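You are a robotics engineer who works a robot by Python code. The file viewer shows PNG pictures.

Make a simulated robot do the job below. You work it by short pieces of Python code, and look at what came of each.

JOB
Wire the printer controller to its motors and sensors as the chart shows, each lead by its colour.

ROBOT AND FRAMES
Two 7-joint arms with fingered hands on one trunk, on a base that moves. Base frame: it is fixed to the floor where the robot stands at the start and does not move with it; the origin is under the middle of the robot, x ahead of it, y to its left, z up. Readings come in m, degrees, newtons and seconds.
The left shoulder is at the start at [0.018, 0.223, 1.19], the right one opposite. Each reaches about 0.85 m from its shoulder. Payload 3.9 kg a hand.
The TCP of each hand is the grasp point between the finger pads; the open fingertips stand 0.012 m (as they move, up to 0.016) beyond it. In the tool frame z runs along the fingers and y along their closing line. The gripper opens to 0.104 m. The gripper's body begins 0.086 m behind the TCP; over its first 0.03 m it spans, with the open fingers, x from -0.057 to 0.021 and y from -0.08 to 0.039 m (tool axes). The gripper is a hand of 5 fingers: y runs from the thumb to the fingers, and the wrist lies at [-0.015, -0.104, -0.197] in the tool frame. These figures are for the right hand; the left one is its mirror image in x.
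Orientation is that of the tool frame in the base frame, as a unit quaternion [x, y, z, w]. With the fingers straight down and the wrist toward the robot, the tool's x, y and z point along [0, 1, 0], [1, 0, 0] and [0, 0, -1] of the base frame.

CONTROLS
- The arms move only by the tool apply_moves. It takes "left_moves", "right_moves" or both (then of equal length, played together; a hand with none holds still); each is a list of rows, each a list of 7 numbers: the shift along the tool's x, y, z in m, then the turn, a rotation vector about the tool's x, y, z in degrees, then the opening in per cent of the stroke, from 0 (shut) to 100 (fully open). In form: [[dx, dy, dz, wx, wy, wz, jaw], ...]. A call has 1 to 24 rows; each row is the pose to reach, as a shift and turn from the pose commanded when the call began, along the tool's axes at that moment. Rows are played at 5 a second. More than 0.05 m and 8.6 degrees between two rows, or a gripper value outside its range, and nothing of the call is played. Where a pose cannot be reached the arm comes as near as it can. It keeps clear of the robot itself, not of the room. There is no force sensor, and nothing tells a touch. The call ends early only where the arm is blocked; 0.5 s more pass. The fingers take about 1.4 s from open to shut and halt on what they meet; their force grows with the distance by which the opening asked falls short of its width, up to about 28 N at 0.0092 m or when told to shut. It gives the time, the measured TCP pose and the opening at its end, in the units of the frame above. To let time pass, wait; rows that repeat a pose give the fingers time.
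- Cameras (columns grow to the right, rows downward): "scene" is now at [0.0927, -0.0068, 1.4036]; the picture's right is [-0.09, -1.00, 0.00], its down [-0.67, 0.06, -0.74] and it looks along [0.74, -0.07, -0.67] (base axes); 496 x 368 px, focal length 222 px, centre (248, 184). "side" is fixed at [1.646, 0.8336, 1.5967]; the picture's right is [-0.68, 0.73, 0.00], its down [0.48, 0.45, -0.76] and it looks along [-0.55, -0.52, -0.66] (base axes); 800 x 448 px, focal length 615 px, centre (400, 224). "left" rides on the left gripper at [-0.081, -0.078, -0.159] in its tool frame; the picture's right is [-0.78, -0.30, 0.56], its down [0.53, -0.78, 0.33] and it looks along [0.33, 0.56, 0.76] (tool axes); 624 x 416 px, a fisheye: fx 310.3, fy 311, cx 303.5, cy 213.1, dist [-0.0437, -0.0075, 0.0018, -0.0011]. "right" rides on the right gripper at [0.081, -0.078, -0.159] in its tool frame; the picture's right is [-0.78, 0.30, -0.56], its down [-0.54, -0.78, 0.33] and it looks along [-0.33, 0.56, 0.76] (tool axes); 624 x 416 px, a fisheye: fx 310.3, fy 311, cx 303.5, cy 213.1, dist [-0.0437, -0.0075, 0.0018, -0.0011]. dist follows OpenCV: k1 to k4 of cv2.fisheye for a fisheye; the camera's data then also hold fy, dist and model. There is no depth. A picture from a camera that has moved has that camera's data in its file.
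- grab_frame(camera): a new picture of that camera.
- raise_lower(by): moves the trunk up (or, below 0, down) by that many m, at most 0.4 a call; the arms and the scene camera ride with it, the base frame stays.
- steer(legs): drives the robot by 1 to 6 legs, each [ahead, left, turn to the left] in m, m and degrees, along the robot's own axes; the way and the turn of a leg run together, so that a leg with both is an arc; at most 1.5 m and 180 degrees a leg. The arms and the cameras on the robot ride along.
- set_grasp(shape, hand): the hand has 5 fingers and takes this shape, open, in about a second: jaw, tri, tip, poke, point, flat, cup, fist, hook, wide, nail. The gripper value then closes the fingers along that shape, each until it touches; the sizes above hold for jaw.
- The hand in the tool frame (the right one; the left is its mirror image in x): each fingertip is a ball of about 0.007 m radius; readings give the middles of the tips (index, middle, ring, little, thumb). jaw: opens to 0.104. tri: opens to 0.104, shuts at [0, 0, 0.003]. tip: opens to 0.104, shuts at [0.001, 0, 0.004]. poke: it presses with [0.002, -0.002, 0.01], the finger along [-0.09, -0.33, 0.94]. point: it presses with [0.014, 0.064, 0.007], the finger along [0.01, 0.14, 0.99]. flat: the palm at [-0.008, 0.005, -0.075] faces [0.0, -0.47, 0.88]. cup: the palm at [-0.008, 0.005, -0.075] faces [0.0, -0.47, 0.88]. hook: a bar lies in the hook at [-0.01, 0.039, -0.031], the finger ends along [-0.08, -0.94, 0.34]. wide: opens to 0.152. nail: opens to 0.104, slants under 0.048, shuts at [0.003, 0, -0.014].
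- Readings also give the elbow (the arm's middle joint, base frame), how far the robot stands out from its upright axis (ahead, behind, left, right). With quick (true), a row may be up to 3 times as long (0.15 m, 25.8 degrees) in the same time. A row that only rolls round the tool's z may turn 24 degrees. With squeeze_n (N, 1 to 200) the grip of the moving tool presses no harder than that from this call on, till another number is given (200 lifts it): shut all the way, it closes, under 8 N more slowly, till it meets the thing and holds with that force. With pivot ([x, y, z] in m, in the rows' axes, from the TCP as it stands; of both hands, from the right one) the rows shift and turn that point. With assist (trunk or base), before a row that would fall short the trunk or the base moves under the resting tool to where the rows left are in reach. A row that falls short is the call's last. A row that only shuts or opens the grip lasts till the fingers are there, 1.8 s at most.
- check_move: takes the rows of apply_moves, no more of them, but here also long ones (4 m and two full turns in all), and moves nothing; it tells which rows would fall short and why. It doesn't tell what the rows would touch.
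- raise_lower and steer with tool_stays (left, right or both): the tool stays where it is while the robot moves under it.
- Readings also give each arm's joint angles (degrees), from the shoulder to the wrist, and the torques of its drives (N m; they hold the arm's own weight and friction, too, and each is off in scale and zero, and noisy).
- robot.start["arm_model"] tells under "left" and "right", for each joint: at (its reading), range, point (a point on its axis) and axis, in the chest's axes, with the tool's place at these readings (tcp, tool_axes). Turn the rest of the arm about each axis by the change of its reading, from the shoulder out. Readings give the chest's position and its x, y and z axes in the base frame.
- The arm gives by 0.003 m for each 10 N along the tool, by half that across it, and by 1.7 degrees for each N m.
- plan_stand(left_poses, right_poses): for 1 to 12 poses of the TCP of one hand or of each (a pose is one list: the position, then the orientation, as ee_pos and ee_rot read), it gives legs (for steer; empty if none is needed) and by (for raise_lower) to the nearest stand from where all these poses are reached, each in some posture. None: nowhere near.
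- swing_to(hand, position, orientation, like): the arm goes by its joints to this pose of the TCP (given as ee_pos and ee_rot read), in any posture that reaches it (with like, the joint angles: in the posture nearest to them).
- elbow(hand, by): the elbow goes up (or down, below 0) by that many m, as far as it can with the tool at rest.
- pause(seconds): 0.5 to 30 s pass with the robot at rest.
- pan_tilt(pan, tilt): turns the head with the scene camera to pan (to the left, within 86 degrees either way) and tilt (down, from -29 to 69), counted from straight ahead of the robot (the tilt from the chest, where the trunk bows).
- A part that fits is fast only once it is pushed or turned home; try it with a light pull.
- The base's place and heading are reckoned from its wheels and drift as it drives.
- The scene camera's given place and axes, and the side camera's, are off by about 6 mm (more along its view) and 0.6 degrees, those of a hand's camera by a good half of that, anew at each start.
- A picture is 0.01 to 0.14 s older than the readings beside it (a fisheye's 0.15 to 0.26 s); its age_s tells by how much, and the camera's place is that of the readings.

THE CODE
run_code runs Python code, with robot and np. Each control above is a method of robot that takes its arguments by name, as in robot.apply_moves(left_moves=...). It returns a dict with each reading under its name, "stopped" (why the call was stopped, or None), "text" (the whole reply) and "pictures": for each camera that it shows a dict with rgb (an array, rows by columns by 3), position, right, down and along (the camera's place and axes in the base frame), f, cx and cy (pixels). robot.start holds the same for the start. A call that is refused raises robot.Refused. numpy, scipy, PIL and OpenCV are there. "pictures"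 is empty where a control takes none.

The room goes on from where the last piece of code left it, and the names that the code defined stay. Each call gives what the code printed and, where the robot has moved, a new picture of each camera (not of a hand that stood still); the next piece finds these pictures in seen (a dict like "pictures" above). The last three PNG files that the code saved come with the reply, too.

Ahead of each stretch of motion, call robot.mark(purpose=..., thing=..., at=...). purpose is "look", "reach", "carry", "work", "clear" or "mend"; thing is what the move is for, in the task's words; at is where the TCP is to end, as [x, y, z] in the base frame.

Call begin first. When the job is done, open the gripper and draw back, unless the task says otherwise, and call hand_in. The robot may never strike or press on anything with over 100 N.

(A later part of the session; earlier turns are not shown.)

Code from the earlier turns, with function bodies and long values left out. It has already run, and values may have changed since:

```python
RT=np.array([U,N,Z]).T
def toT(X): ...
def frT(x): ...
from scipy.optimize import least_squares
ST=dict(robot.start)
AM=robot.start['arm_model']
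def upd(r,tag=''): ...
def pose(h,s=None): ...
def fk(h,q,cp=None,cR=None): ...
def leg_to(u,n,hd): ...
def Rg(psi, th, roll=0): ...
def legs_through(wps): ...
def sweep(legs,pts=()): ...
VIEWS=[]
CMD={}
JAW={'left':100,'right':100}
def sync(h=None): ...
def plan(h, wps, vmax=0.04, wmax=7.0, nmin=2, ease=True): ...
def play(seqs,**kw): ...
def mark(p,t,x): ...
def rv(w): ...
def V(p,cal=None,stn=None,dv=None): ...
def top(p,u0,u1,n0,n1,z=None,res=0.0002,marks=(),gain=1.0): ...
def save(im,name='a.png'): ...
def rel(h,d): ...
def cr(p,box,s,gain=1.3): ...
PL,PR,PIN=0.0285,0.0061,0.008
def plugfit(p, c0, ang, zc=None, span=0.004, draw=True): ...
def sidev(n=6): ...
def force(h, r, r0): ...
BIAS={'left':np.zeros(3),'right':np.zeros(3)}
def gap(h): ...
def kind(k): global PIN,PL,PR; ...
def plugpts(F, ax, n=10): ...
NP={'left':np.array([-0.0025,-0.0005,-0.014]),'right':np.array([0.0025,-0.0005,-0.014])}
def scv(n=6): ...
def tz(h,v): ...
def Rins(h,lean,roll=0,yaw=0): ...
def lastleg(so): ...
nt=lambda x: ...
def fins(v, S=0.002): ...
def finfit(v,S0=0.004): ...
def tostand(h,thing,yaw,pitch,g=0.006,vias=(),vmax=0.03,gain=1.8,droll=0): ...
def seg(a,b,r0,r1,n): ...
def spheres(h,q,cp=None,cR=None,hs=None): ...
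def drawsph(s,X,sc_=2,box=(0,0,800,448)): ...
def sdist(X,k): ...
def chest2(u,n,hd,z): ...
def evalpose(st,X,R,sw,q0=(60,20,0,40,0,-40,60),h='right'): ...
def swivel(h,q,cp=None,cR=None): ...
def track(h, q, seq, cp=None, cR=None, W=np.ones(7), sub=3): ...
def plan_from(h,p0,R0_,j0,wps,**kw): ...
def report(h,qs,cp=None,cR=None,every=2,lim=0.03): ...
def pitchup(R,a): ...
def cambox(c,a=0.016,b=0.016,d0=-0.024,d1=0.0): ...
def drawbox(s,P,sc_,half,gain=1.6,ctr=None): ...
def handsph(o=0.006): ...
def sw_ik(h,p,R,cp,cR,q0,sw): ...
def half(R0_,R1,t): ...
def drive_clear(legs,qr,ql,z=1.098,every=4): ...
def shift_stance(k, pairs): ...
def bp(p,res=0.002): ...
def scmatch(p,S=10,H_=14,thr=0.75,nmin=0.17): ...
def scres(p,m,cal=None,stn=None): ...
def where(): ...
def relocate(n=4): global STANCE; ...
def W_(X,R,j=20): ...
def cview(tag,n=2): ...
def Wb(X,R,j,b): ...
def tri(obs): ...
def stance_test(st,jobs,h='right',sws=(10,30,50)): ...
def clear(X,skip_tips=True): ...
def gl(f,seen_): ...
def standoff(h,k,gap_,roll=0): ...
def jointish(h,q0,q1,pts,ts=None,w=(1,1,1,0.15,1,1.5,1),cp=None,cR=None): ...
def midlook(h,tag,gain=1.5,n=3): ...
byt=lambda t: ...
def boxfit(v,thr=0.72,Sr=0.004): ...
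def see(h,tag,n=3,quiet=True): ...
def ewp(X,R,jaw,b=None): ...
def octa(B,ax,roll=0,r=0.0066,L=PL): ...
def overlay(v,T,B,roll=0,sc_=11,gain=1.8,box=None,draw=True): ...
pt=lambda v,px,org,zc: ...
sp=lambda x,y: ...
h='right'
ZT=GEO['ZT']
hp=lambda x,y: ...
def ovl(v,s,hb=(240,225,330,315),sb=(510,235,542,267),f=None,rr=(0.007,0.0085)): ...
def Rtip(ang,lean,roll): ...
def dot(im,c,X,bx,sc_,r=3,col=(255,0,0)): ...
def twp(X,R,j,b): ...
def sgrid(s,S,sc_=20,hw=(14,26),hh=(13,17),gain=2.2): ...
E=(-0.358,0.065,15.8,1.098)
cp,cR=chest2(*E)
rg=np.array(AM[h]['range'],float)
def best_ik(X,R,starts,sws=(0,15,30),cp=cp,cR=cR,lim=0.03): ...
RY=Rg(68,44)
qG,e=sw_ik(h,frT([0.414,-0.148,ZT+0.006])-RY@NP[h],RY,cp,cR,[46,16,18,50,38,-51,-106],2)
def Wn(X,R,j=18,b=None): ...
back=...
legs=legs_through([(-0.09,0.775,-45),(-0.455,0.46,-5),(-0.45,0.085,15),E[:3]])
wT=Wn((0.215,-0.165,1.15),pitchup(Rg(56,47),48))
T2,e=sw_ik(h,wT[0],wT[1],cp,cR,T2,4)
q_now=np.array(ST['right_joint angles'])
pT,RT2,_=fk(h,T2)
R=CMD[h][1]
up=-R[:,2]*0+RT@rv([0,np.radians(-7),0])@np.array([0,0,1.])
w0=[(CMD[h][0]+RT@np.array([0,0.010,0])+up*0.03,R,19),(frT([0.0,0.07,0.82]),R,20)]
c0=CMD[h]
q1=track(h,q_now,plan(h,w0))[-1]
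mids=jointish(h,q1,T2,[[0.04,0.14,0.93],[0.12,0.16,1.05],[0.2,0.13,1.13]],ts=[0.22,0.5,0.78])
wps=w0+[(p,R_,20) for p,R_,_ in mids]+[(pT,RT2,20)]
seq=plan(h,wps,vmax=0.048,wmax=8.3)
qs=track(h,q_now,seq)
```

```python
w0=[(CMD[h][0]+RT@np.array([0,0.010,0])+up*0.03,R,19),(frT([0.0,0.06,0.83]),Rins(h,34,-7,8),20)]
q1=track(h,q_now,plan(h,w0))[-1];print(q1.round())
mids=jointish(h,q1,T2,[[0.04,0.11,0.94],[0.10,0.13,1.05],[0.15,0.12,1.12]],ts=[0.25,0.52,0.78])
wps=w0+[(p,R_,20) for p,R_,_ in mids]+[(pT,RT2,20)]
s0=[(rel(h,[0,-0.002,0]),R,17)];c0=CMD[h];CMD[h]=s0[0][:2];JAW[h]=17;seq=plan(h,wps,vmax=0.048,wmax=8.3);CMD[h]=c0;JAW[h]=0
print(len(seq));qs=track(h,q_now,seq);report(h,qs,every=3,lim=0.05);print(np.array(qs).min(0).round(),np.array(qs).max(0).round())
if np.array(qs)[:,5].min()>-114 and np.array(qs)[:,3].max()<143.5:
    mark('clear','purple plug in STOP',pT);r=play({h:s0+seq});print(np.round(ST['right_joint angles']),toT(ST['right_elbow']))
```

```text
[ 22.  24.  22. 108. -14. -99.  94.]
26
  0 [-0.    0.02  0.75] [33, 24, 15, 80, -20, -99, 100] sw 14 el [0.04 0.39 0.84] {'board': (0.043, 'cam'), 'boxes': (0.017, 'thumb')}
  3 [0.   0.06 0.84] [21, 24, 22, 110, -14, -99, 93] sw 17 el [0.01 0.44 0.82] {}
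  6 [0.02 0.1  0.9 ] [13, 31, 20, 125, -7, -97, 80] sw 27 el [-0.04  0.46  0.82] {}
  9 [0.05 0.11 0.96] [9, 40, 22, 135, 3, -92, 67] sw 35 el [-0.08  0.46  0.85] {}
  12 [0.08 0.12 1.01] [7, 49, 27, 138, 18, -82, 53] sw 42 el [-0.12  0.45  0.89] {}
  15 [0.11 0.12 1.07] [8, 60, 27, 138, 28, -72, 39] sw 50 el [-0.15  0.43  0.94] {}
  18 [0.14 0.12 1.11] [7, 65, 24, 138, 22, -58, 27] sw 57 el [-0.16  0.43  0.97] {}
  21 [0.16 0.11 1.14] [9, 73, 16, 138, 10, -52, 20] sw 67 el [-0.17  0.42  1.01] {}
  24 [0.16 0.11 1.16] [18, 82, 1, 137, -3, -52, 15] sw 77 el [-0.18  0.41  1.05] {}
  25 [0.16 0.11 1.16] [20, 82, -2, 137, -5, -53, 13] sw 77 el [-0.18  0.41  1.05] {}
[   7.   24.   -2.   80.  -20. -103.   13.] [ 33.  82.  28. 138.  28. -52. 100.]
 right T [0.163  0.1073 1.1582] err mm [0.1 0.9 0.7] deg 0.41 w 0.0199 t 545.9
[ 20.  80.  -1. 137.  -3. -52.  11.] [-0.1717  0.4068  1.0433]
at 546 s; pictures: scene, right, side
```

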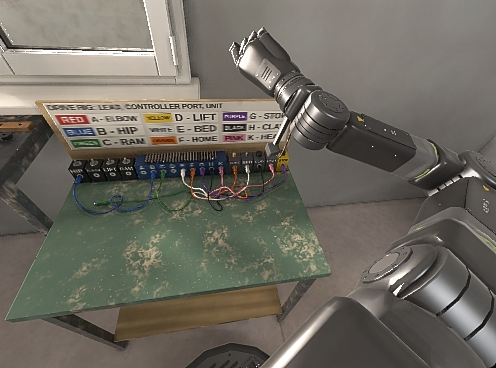

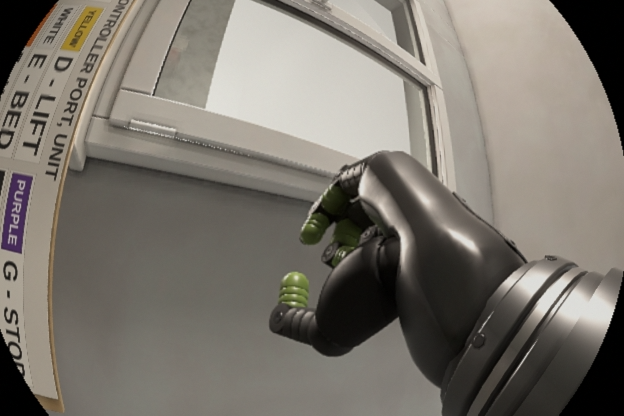

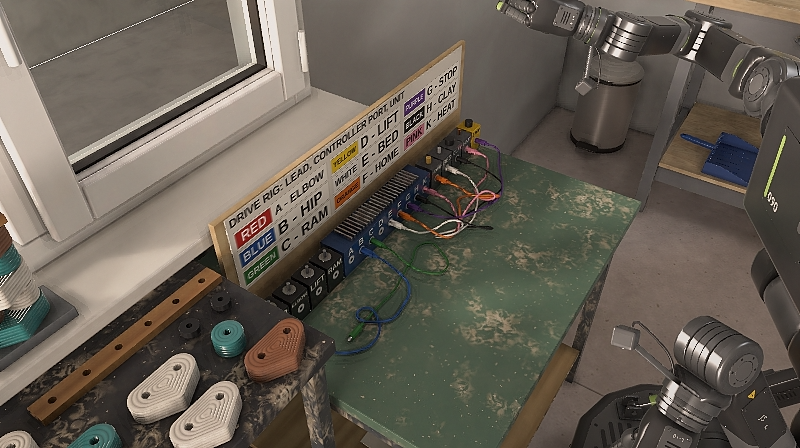

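```python
p_,R_=pose(h);qq,e=sw_ik(h,p_,R_,None,None,T2,7);dz=fk(h,qq)[2][3][2]-fk(h,np.array(ST['right_joint angles']))[2][3][2];print(qq.round(),dz)
mark('reach','yellow lead',frT([0.215,-0.165,1.15]))
upd(robot.elbow(hand=h,by=float(dz)),'elbow');sync();qn=np.array(ST['right_joint angles']);print(qn.round(),swivel(h,qn),ST['stopped'])
legs=legs_through([(-0.09,0.775,-45),(-0.455,0.46,-5),(-0.45,0.085,15)]);print(np.round(legs,3),drive_clear(legs,qn,np.array(ST['left_joint angles'])))
sc=scv(6);s=sidev(6);save(cr(sc,(60,135,300,235),6,1.3),'a.png');save(cr(s,(300,110,540,360),4,1.3),'b.png')
```

```text
[ 35.  20.  20. 137.  21. -64. -66.] -0.20744292706552714
[ 33.  24.  18. 136.  20. -62. -61.] 12.181556304226348 None
[[-0.252 -0.263 16.618]
 [-0.202 -0.449 40.   ]
 [-0.028 -0.376 20.   ]] {('right', 'table'): (0.083, 'ua5', np.float64(0.26), np.float64(0.73)), ('right', 'board'): (0.053, 'cam', np.float64(-0.46), np.float64(0.15)), ('right', 'wall'): (0.043, 'ua5', np.float64(-0.45), np.float64(0.11))}
at 548 s; pictures: scene, side, a.png, b.png
```

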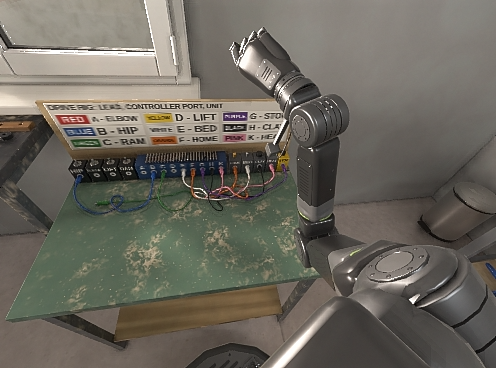

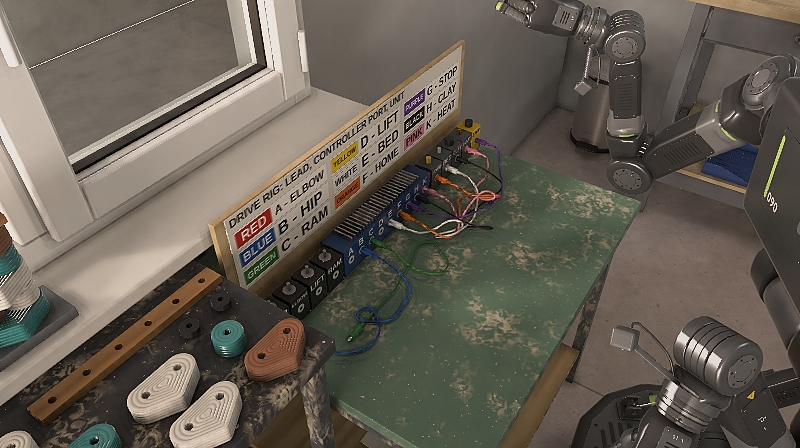

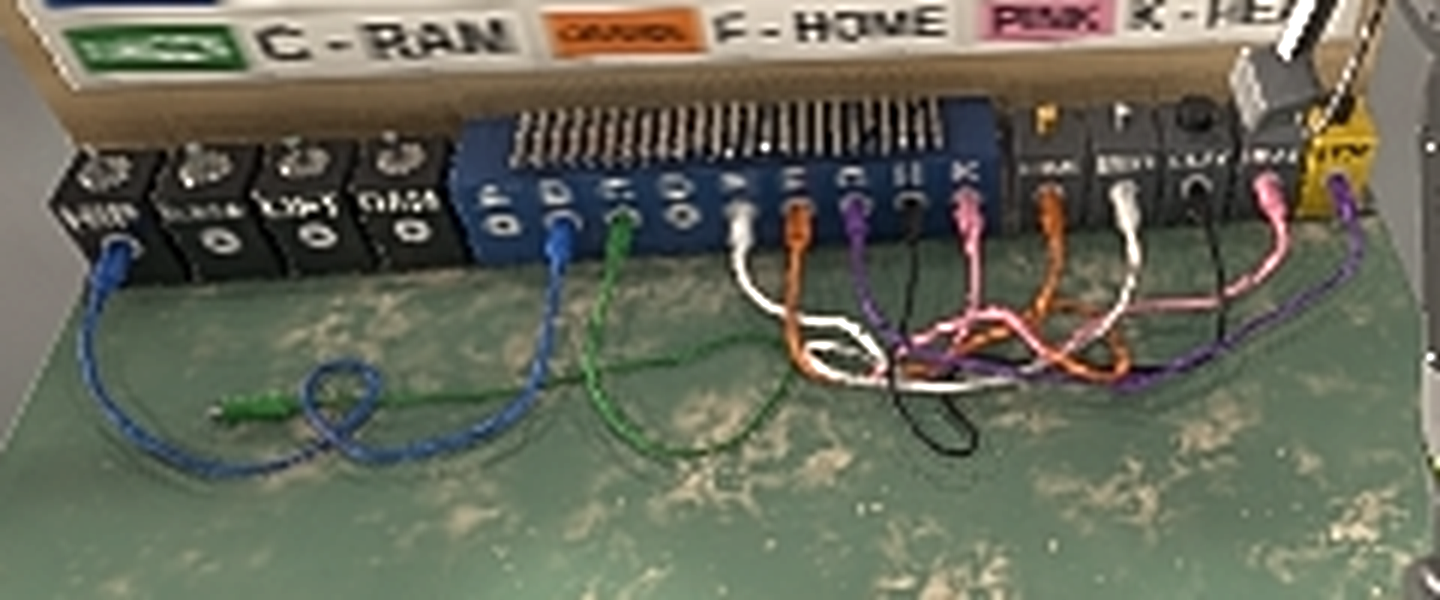

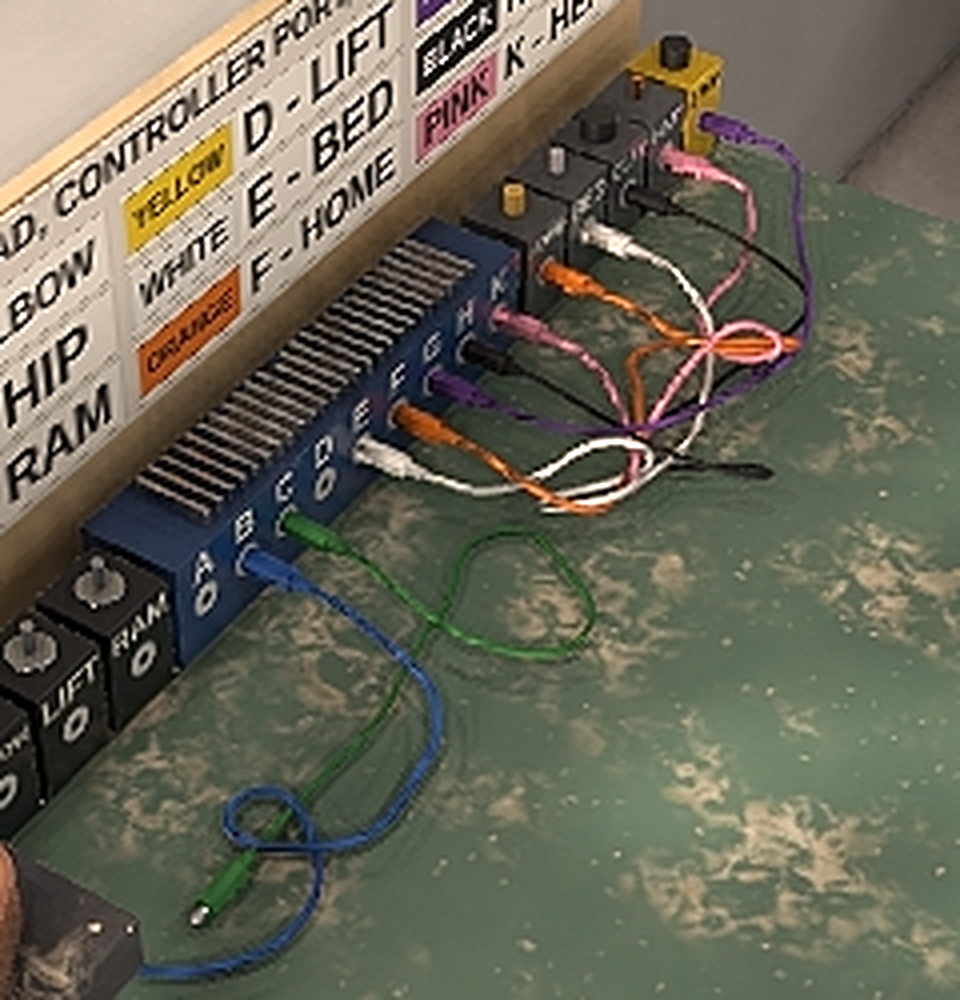

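```python
mark('reach','yellow lead',frT([0.215,-0.165,1.15]))
r=upd(robot.steer(legs=legs),'steer');print(r['stopped'],r['time_s'],where());sync()
sc=relocate(6);sync();print(toT(pose(h)[0]))
save(cr(sc,(0,0,496,368),2.6,1.4),'a.png')
```

```text
None 554.8 (np.float64(-0.465), np.float64(0.098), np.float64(13.0))
stance 7 (np.float64(-0.448), np.float64(0.092), np.float64(15.2)) 218 0.13
[ 0.138  -0.1533  1.1597]
at 555 s; pictures: scene, right, left, side, a.png
```

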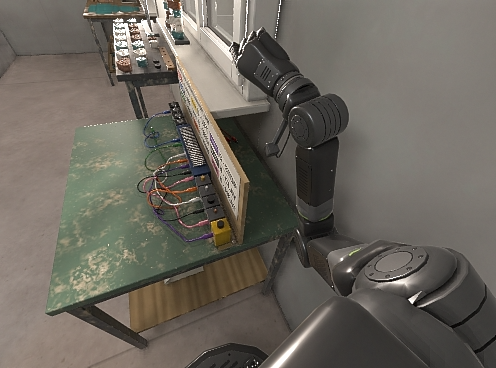

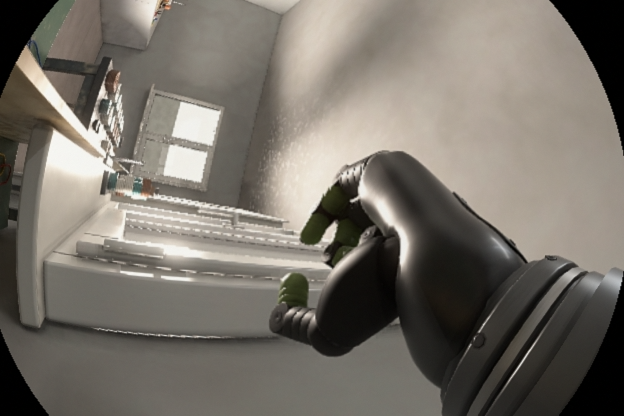

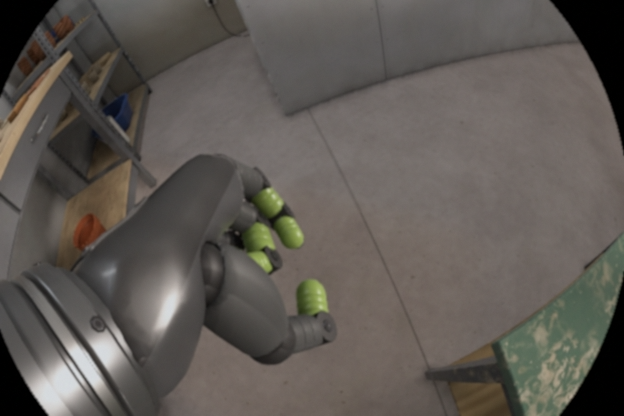

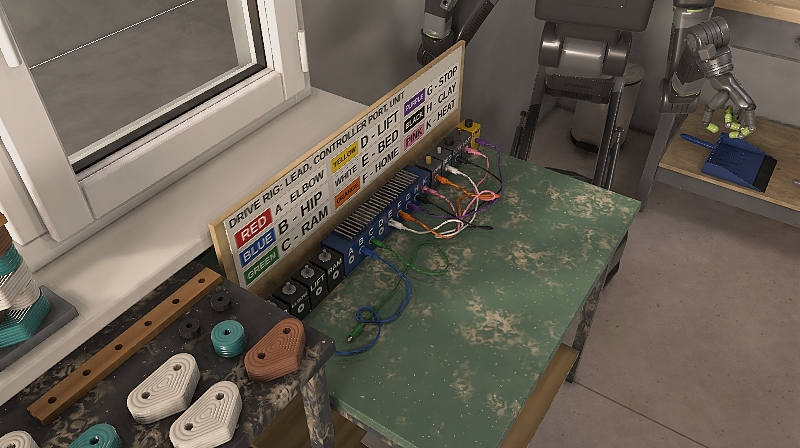

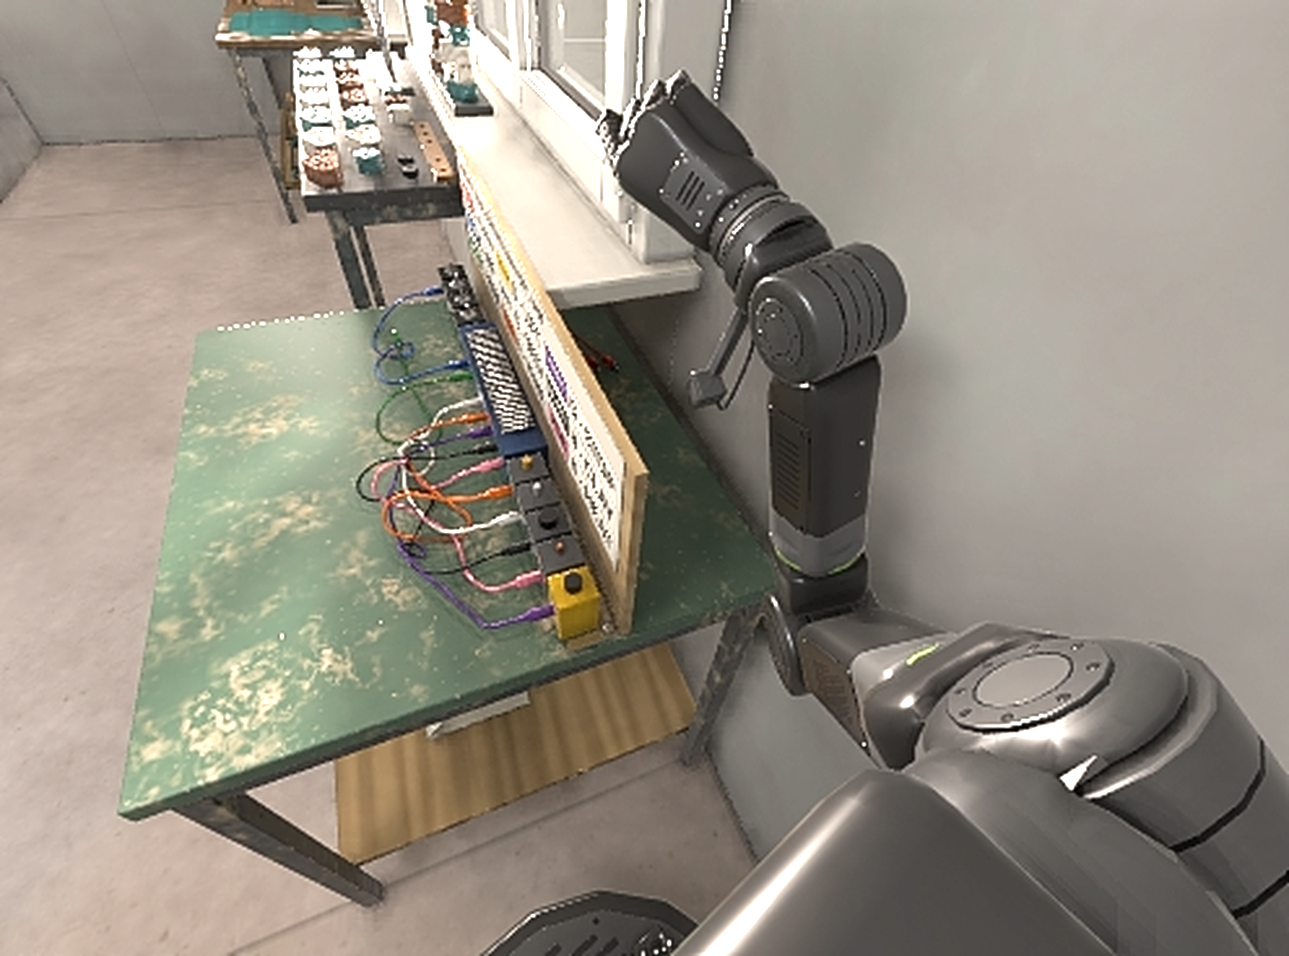

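```python
qn=np.array(ST['right_joint angles'])
inpath=[Wn((0.222,-0.172,1.04),pitchup(Rg(56,47),34)),Wn((0.228,-0.176,0.92),pitchup(Rg(56,47),19)),Wn((0.24,-0.178,0.81),pitchup(Rg(56,47),6)),Wn((0.29,-0.172,ZT+0.038),Rg(58,47)),Wn((0.36,-0.160,ZT+0.026),Rg(64,47)),Wn((0.405,-0.151,ZT+0.022),Rg(68,46)),Wn((0.414,-0.148,ZT+0.006),Rg(68,44))]
def trial(st,q,wps,z=1.098):
    cp,cR=chest2(*st,z);p,R,_=fk(h,q,cp,cR);c0=CMD[h];CMD[h]=(p,R);seq=plan(h,wps);CMD[h]=c0;qs=track(h,q,seq,cp,cR);out={}
    for i,q_ in enumerate([q]+qs):
        for k,v in clear(spheres(h,q_,cp,cR)).items():
            if v[0]<out.get(k,(0.05,))[0]: out[k]=(*v,i)
    print(st,len(seq),qs[-1].round().tolist(),'sw',round(swivel(h,qs[-1],cp,cR)),out);return qs
for st in[(-0.37,0.065,15.8),(-0.37,0.075,15.8),(-0.37,0.085,15.8),(-0.37,0.085,12),(-0.37,0.07,20)]: trial(st,qn,inpath)
```

```text
(-0.37, 0.065, 15.8) 17 [46.0, 22.0, 1.0, 47.0, 48.0, -41.0, -98.0] sw 18 {'wall': (0.003, 'ua5', 4), 'board': (0.009, 'idx', 17), 'sill': (0.023, 'wrist', 16), 'boxes': (0.04, 'idx', 17), 'table': (0.037, 'thumb', 17)}
(-0.37, 0.075, 15.8) 17 [46.0, 23.0, 2.0, 47.0, 49.0, -42.0, -99.0] sw 18 {'wall': (0.006, 'ua5', 4), 'board': (0.009, 'idx', 17), 'sill': (0.023, 'wrist', 16), 'boxes': (0.04, 'idx', 17), 'table': (0.037, 'thumb', 17)}
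(-0.37, 0.085, 15.8) 17 [46.0, 24.0, 2.0, 46.0, 50.0, -42.0, -101.0] sw 18 {'wall': (0.01, 'ua5', 4), 'board': (0.009, 'idx', 17), 'sill': (0.023, 'wrist', 16), 'boxes': (0.04, 'idx', 17), 'table': (0.037, 'thumb', 17)}
(-0.37, 0.085, 12) 17 [52.0, 20.0, -2.0, 39.0, 52.0, -40.0, -104.0] sw 17 {'wall': (0.007, 'ua5', 4), 'board': (0.009, 'idx', 17), 'sill': (0.023, 'wrist', 16), 'boxes': (0.04, 'idx', 17), 'table': (0.037, 'thumb', 17)}
(-0.37, 0.07, 20) 17 [41.0, 26.0, 7.0, 53.0, 47.0, -44.0, -96.0] sw 19 {'wall': (0.008, 'ua5', 4), 'board': (0.009, 'idx', 17), 'sill': (0.023, 'wrist', 16), 'boxes': (0.04, 'idx', 17), 'table': (0.037, 'thumb', 17)}
at 555 s; pictures: none, as the robot has not moved
```

```python
p_,R_=pose(h);qq,e=sw_ik(h,p_,R_,None,None,qn,1);print(fk(h,qq)[2][3][2]-fk(h,qn)[2][3][2])
trial((-0.37,0.072,15.8),qq,inpath)
upd(robot.elbow(hand=h,by=-0.02),'elbow');sync();qn=np.array(ST['right_joint angles']);print(qn.round(),swivel(h,qn),ST['stopped'])
for st in[(-0.37,0.065,15.8),(-0.37,0.075,15.8),(-0.37,0.085,17)]: trial(st,qn,inpath)
```

```text
-0.006498302220892427
(-0.37, 0.072, 15.8) 17 [47.0, 18.0, 13.0, 47.0, 41.0, -45.0, -104.0] sw 5 {'board': (0.009, 'idx', 17), 'wall': (0.039, 'wrist', 15), 'sill': (0.023, 'wrist', 16), 'boxes': (0.04, 'idx', 17), 'table': (0.037, 'thumb', 17)}
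[ 36.  19.  20. 137.  21. -65. -68.] 5.346170882234551 None
(-0.37, 0.065, 15.8) 17 [46.0, 19.0, 8.0, 47.0, 43.0, -44.0, -101.0] sw 10 {'wall': (0.038, 'ua5', 2), 'board': (0.009, 'idx', 17), 'sill': (0.023, 'wrist', 16), 'boxes': (0.04, 'idx', 17), 'table': (0.037, 'thumb', 17)}
(-0.37, 0.075, 15.8) 17 [47.0, 20.0, 9.0, 47.0, 44.0, -44.0, -102.0] sw 10 {'wall': (0.039, 'wrist', 15), 'board': (0.009, 'idx', 17), 'sill': (0.023, 'wrist', 16), 'boxes': (0.04, 'idx', 17), 'table': (0.037, 'thumb', 17)}
(-0.37, 0.085, 17) 17 [45.0, 22.0, 11.0, 48.0, 45.0, -45.0, -103.0] sw 10 {'board': (0.009, 'idx', 17), 'wall': (0.039, 'wrist', 15), 'sill': (0.023, 'wrist', 16), 'boxes': (0.04, 'idx', 17), 'table': (0.037, 'thumb', 17)}
at 556 s; pictures: scene, side
```

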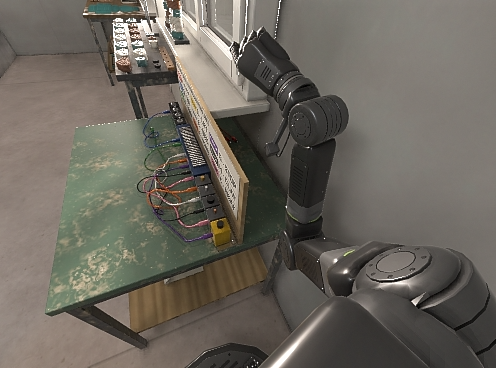

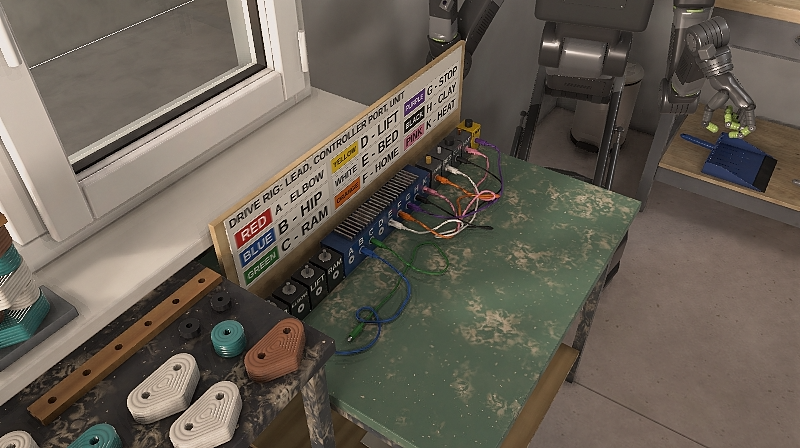

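```python
leg=leg_to(-0.37,0.078,16);print(np.round(leg,3))
r=upd(robot.steer(legs=[leg]),'steer');sc=relocate(6);sync();print(toT(pose(h)[0]))
qn=np.array(ST['right_joint angles'])
inpath=[Wn((0.222,-0.172,1.04),pitchup(Rg(56,47),34)),Wn((0.228,-0.176,0.92),pitchup(Rg(56,47),19)),Wn((0.245,-0.178,0.81),pitchup(Rg(56,47),6)),Wn((0.32,-0.172,ZT+0.038),Rg(60,47))]
seq=plan(h,inpath);qs=track(h,qn,seq);report(h,qs,every=2,lim=0.045)
m=min(v[0] for q_ in qs for v in clear(spheres(h,q_)).values());print(m)
if m>0.02:
    mark('reach','yellow plug',seq[-1][0]);r=play({h:seq});v=cview('chanY',4);save(cr(v,(0,0,624,416),2.2,1.6),'a.png');print(np.round(ST['right_joint angles']))
```

```text
[ 0.071 -0.035  0.769]
stance 8 (np.float64(-0.37), np.float64(0.076), np.float64(15.4)) 226 0.13
[ 0.2205 -0.1622  1.1576]
  0 [ 0.22 -0.17  1.14] [34, 18, 21, 136, 21, -65, -68] sw 6 el [-0.08 -0.19  0.83] {}
  2 [ 0.23 -0.18  1.08] [26, 18, 23, 135, 24, -64, -69] sw 7 el [-0.12 -0.2   0.81] {'wall': (0.041, 'ua5')}
  4 [ 0.24 -0.18  1.  ] [20, 16, 24, 132, 24, -64, -70] sw 9 el [-0.15 -0.2   0.79] {'wall': (0.041, 'ua5')}
  6 [ 0.24 -0.18  0.92] [15, 14, 23, 127, 24, -63, -71] sw 10 el [-0.18 -0.2   0.79] {'wall': (0.042, 'ua5'), 'board': (0.032, 'idx')}
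  8 [ 0.25 -0.18  0.85] [13, 13, 22, 119, 23, -63, -72] sw 11 el [-0.19 -0.19  0.78] {'board': (0.033, 'idx')}
  10 [ 0.27 -0.18  0.77] [15, 14, 20, 106, 25, -59, -75] sw 11 el [-0.18 -0.19  0.78] {'wall': (0.043, 'wrist'), 'board': (0.035, 'idx')}
  12 [ 0.32 -0.18  0.74] [22, 16, 16, 90, 28, -54, -80] sw 12 el [-0.14 -0.19  0.8 ] {'wall': (0.041, 'wrist'), 'board': (0.032, 'idx')}
  13 [ 0.33 -0.18  0.73] [24, 17, 16, 86, 29, -53, -81] sw 12 el [-0.13 -0.19  0.8 ] {'wall': (0.041, 'wrist'), 'board': (0.031, 'idx')}
0.031
 right T [ 0.3283 -0.1792  0.7305] err mm [-1.6 -0.4  1.1] deg 0.19 w 0.0189 t 561.2
[ 24.  17.  16.  86.  30. -53. -81.]
at 561 s; pictures: scene, right, left, side, a.png
```

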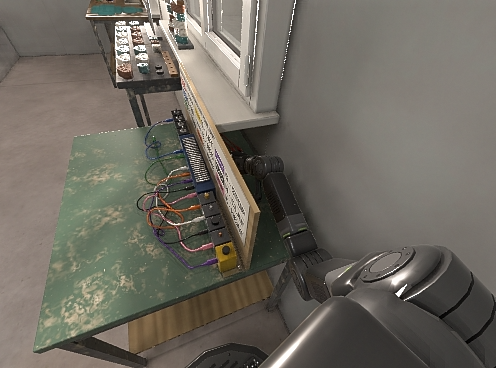

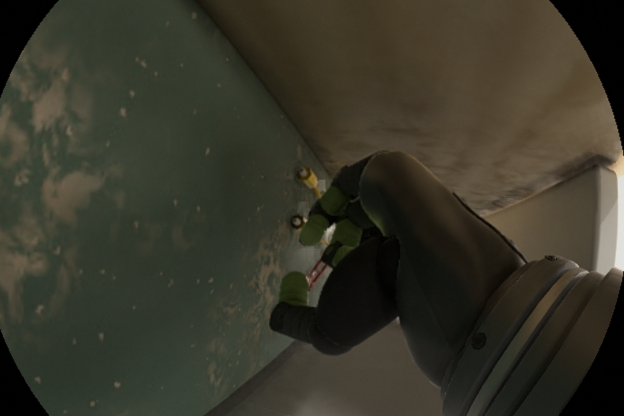

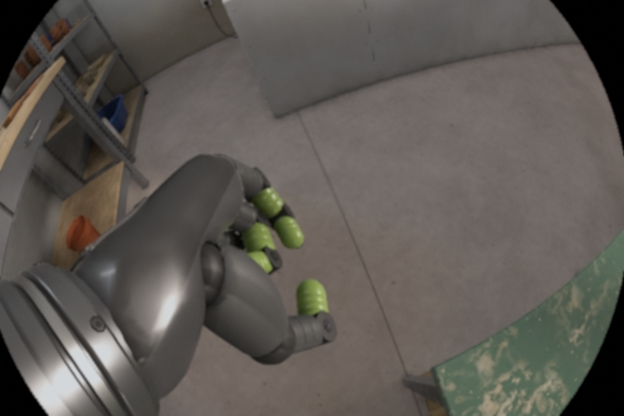

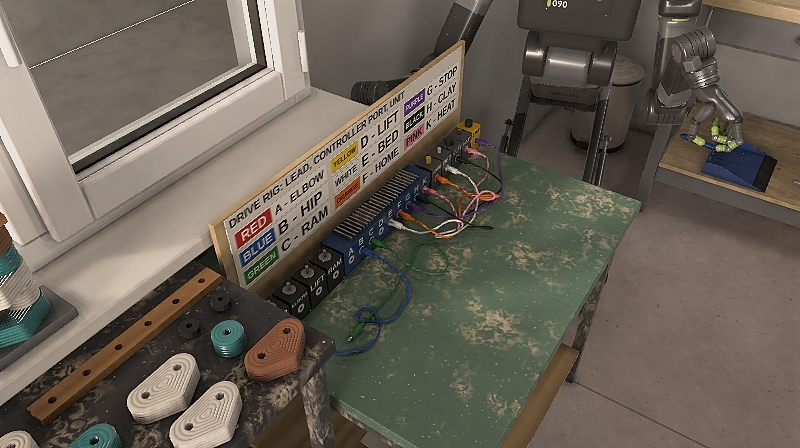

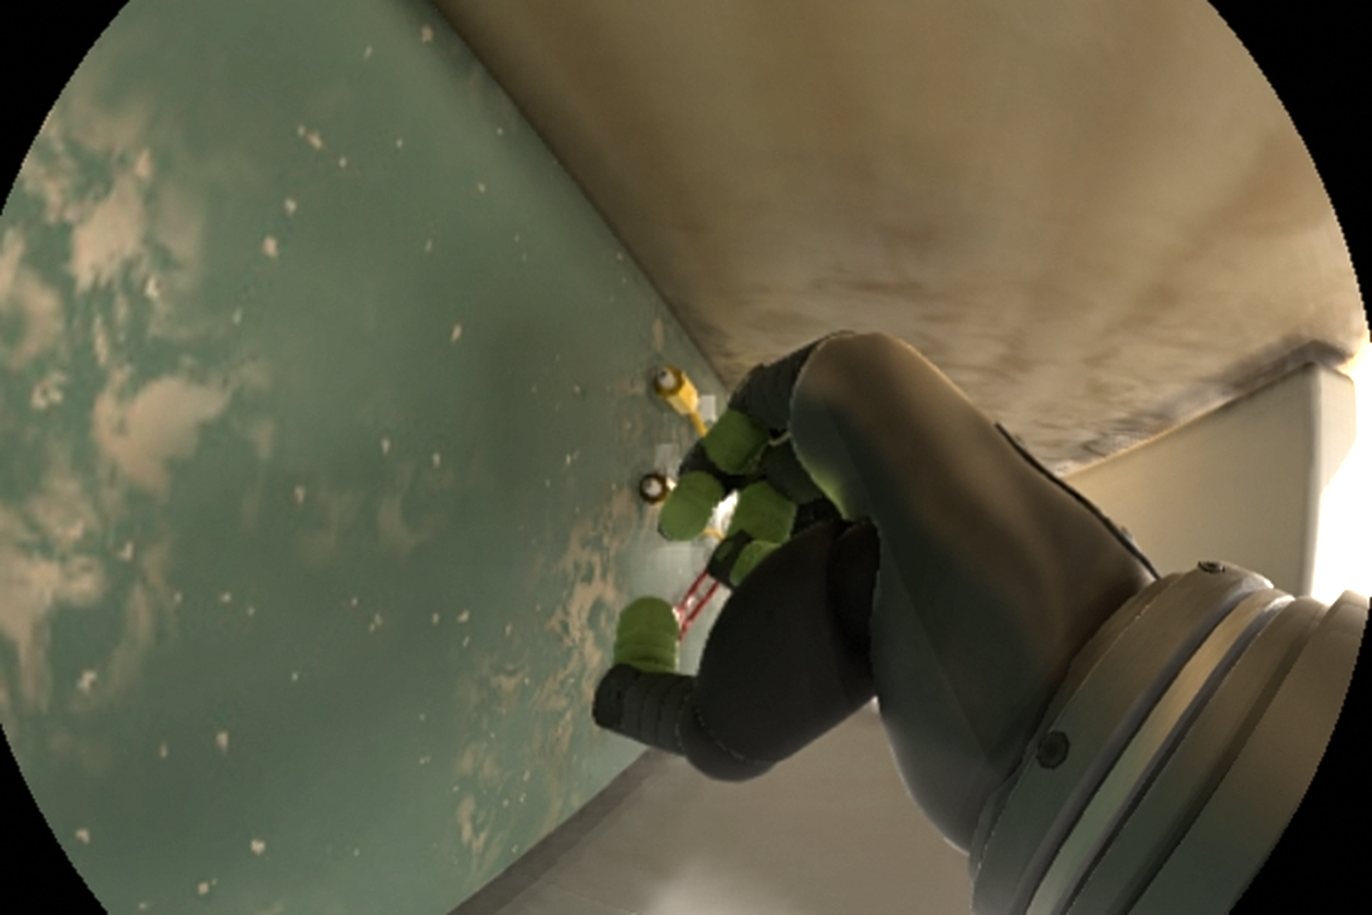

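```python
kind('barrel');v=cview('chanY',8);c=V(v);print(c['position'])
fy=[plugfit(VIEWS[i],(0.415,-0.148),176) for i in(177,179)];fo=[plugfit(VIEWS[i],(0.405,-0.106),179) for i in(177,179)]
bx=(255,140,365,260);im=cr(v,bx,7,1.8).copy()
for f_,col in((fy[0],(255,0,0)),(fy[1],(0,255,255)),(fo[0],(255,0,0)),(fo[1],(0,255,255))):
    dd=np.array([np.cos(np.radians(f_[1])),np.sin(np.radians(f_[1])),0])
    for X in plugpts(f_[0]+dd*PL/2,dd,16)[:16]: dot(im,c,X,bx,7,1,col)
    dot(im,c,f_[0]+dd*(PL/2+PIN),bx,7,3,col)
for u_ in np.arange(0.3,0.7,0.02): dot(im,c,np.array([u_,-0.078,ZT]),bx,7,2,(255,255,0))
save(im,'a.png')
save(np.vstack([top(x,0.17,0.47,-0.29,-0.06,z=ZT,res=0.0003,gain=2.0)[:766] for x in(v,VIEWS[177])]),'b.png');save(np.hstack([fy[0][2],fy[1][2]]),'c.png')
```

```text
[ 0.1417 -0.1657  0.7813]
 plug [ 0.4143 -0.1485  0.7048] pin 176.4 score 0.34
 plug [ 0.412  -0.1474  0.7048] pin 177.5 score 0.46
 plug [ 0.4066 -0.1069  0.7048] pin 176.4 score 0.39
 plug [ 0.403  -0.1066  0.7048] pin 179.0 score 0.46
at 561 s; pictures: a.png, b.png, c.png
```

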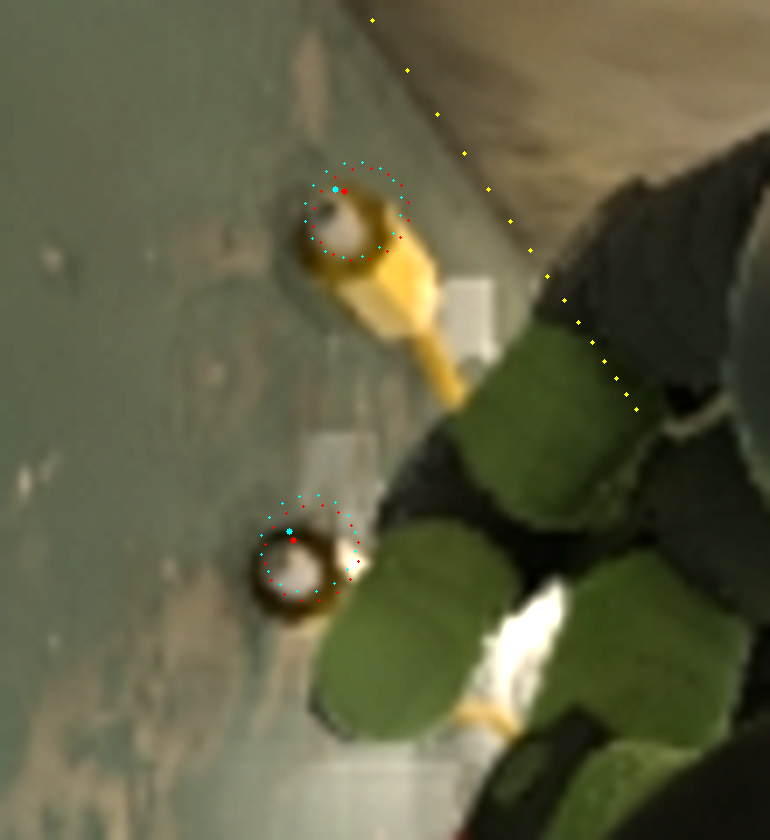

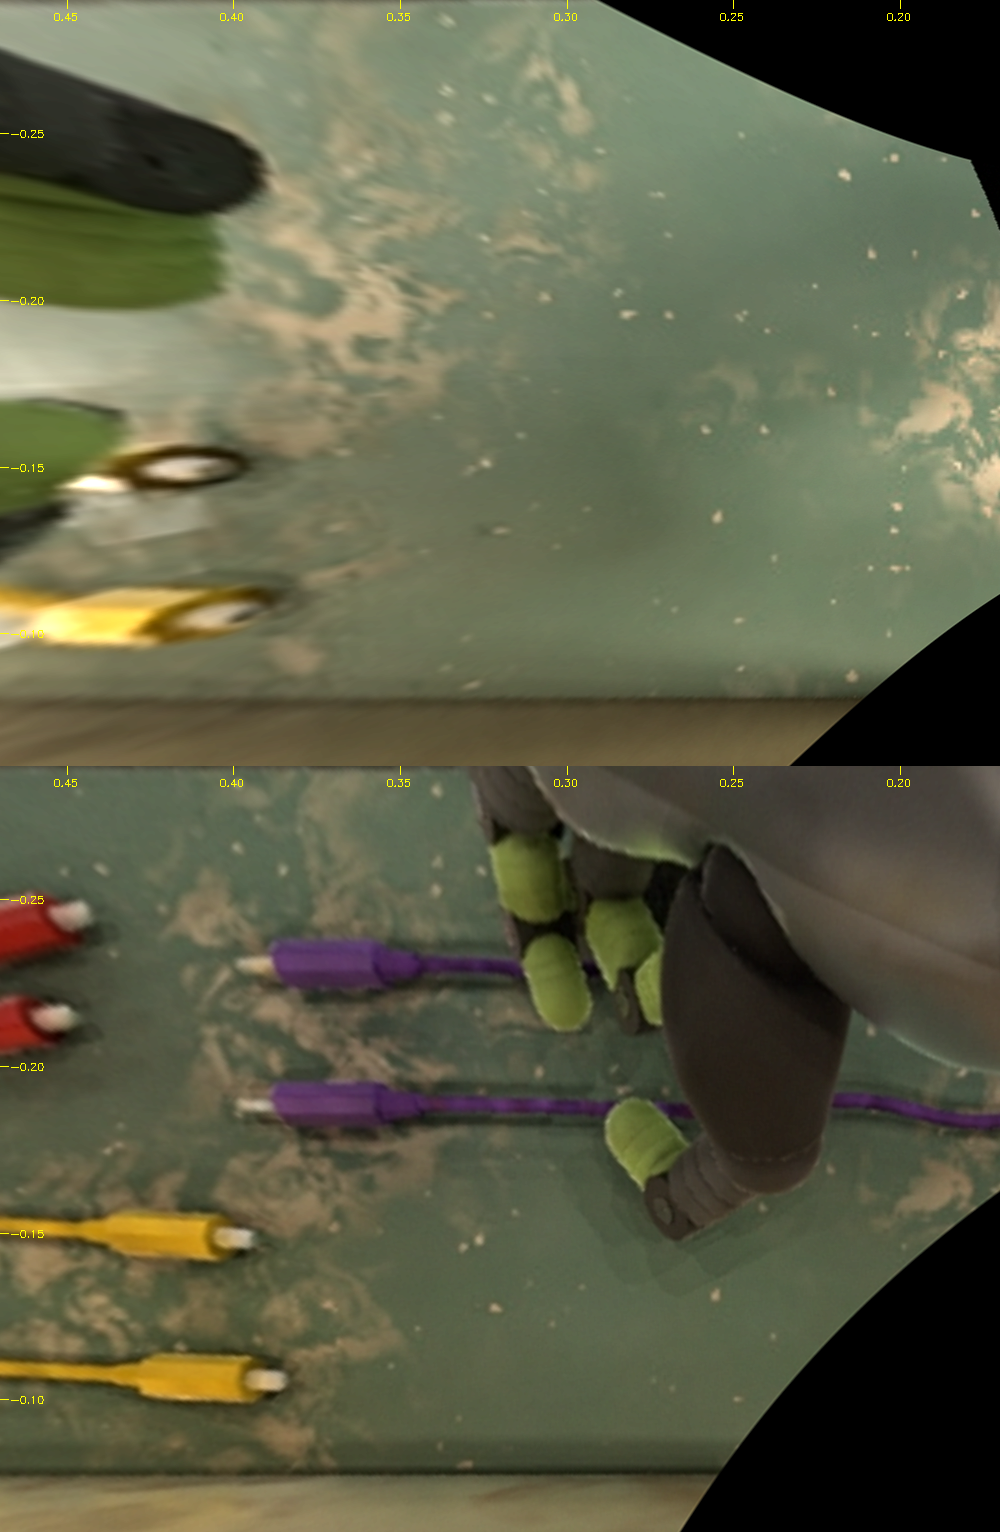

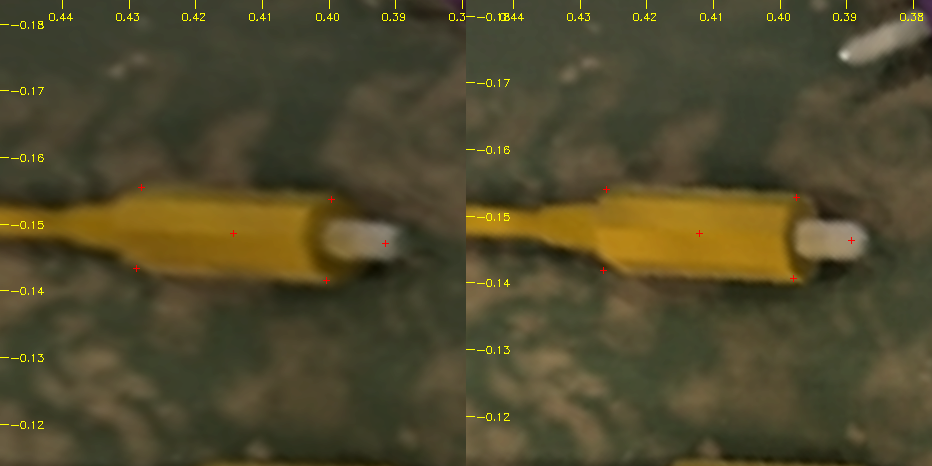

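```python
b0=np.array([-0.0005,0.0,0.0]);RY=Rg(69,44)
wps=[Wn((0.375,-0.162,ZT+0.029),Rg(65,47),18,b0),Wn((0.408,-0.153,ZT+0.022),Rg(69,45.5),18,b0),Wn((0.412,-0.152,ZT+0.013),RY,18,b0),Wn((0.412,-0.152,ZT+0.0055),RY,18,b0)]
seq=plan(h,wps,vmax=0.016,wmax=5);qs=track(h,ST['right_joint angles'],seq);report(h,qs,every=2,lim=0.03)
r0=dict(ST);mark('reach','yellow plug',seq[-1][0]);r=play({h:seq});print(force(h,r,r0),gap(h))
v=cview('ydown',4);tz(h,v);save(cr(v,(220,160,380,350),5,2.0),'a.png')
```

```text
0 [ 0.34 -0.18  0.73] [25, 17, 15, 85, 29, -52, -82] sw 12 el [-0.13 -0.19  0.81] {}
  2 [ 0.36 -0.17  0.72] [29, 18, 14, 78, 32, -50, -85] sw 12 el [-0.11 -0.19  0.82] {'board': (0.027, 'idx')}
  4 [ 0.39 -0.17  0.72] [34, 19, 11, 69, 37, -48, -91] sw 12 el [-0.08 -0.19  0.83] {'board': (0.021, 'idx')}
  6 [ 0.41 -0.16  0.72] [41, 20, 9, 57, 42, -47, -99] sw 12 el [-0.05 -0.19  0.85] {'board': (0.015, 'idx'), 'sill': (0.024, 'wrist')}
  8 [ 0.42 -0.16  0.7 ] [46, 20, 9, 48, 45, -45, -104] sw 11 el [-0.03 -0.18  0.87] {'board': (0.012, 'idx'), 'sill': (0.024, 'wrist')}
  9 [ 0.42 -0.16  0.7 ] [46, 20, 9, 47, 46, -45, -104] sw 10 el [-0.03 -0.18  0.87] {'board': (0.012, 'idx'), 'sill': (0.028, 'wrist')}
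 right T [ 0.422  -0.1561  0.7004] err mm [-1.4 -0.5  4.4] deg 0.5 w 0.0192 t 563.6
[-0.   2.5 -1.3] 0.0336
 tips z [6.2 9.6] gap 0.0336 [0.0035, 0.0166, -0.0129] [0.0016, -0.0168, -0.0157]
at 564 s; pictures: scene, right, side, a.png
```

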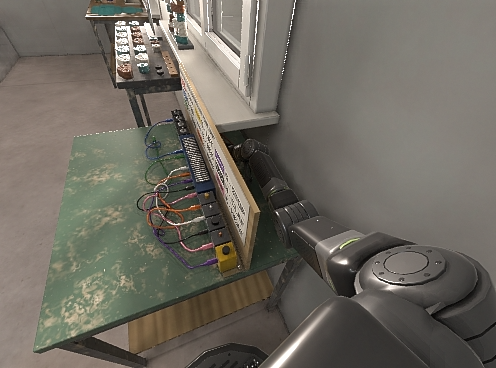

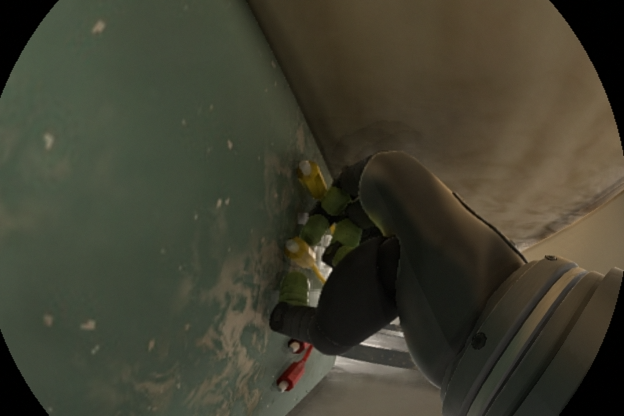

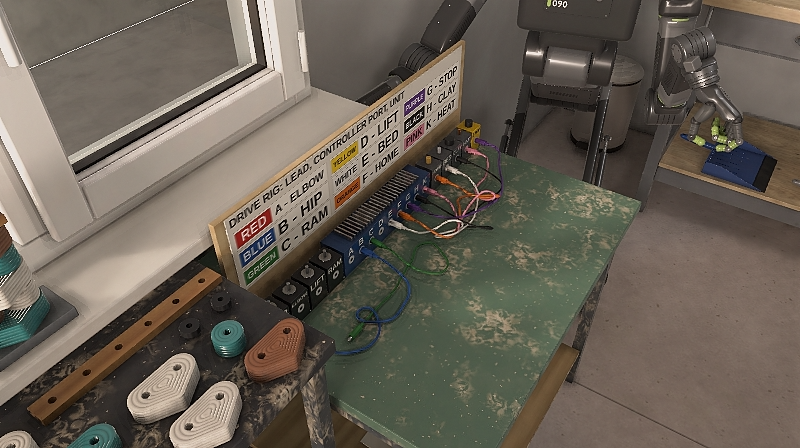

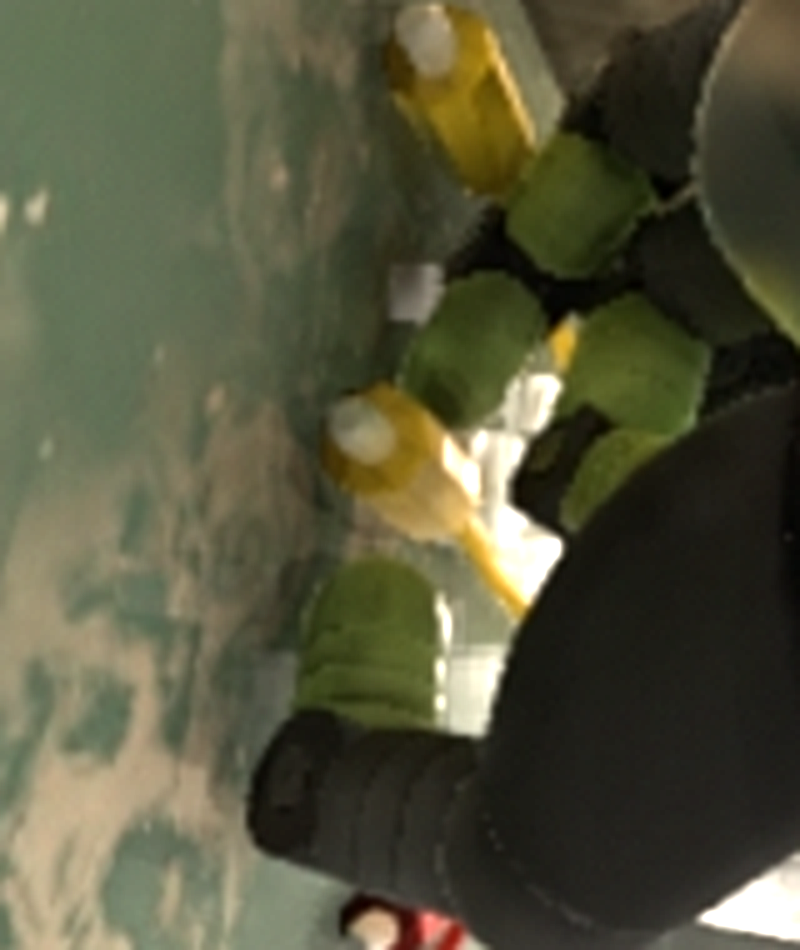

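```python
p,R=CMD[h];mark('reach','yellow plug',p)
r=play({h:[(p,R,0)]},squeeze_n=5);print(gap(h));r=play({h:[(p,R,0)]},squeeze_n=13);print(gap(h),force(h,r,r0))
v=cview('yref',4);tz(h,v);save(cr(v,(220,160,380,350),5,2.0),'a.png');yref=v
```

```text
right T [ 0.4229 -0.1558  0.6991] err mm [-0.5 -0.2  3.1] deg 0.49 w 0.0124 t 564.6
0.0254
 right T [ 0.4225 -0.1558  0.6996] err mm [-0.9 -0.1  3.6] deg 0.4 w 0.0097 t 565.6
0.0233 [-2.4  0.1  0. ]
 tips z [8.1 9.1] gap 0.0233 [0.0028, 0.0115, -0.0135] [0.0034, -0.0117, -0.0155]
at 566 s; pictures: scene, right, side, a.png
```

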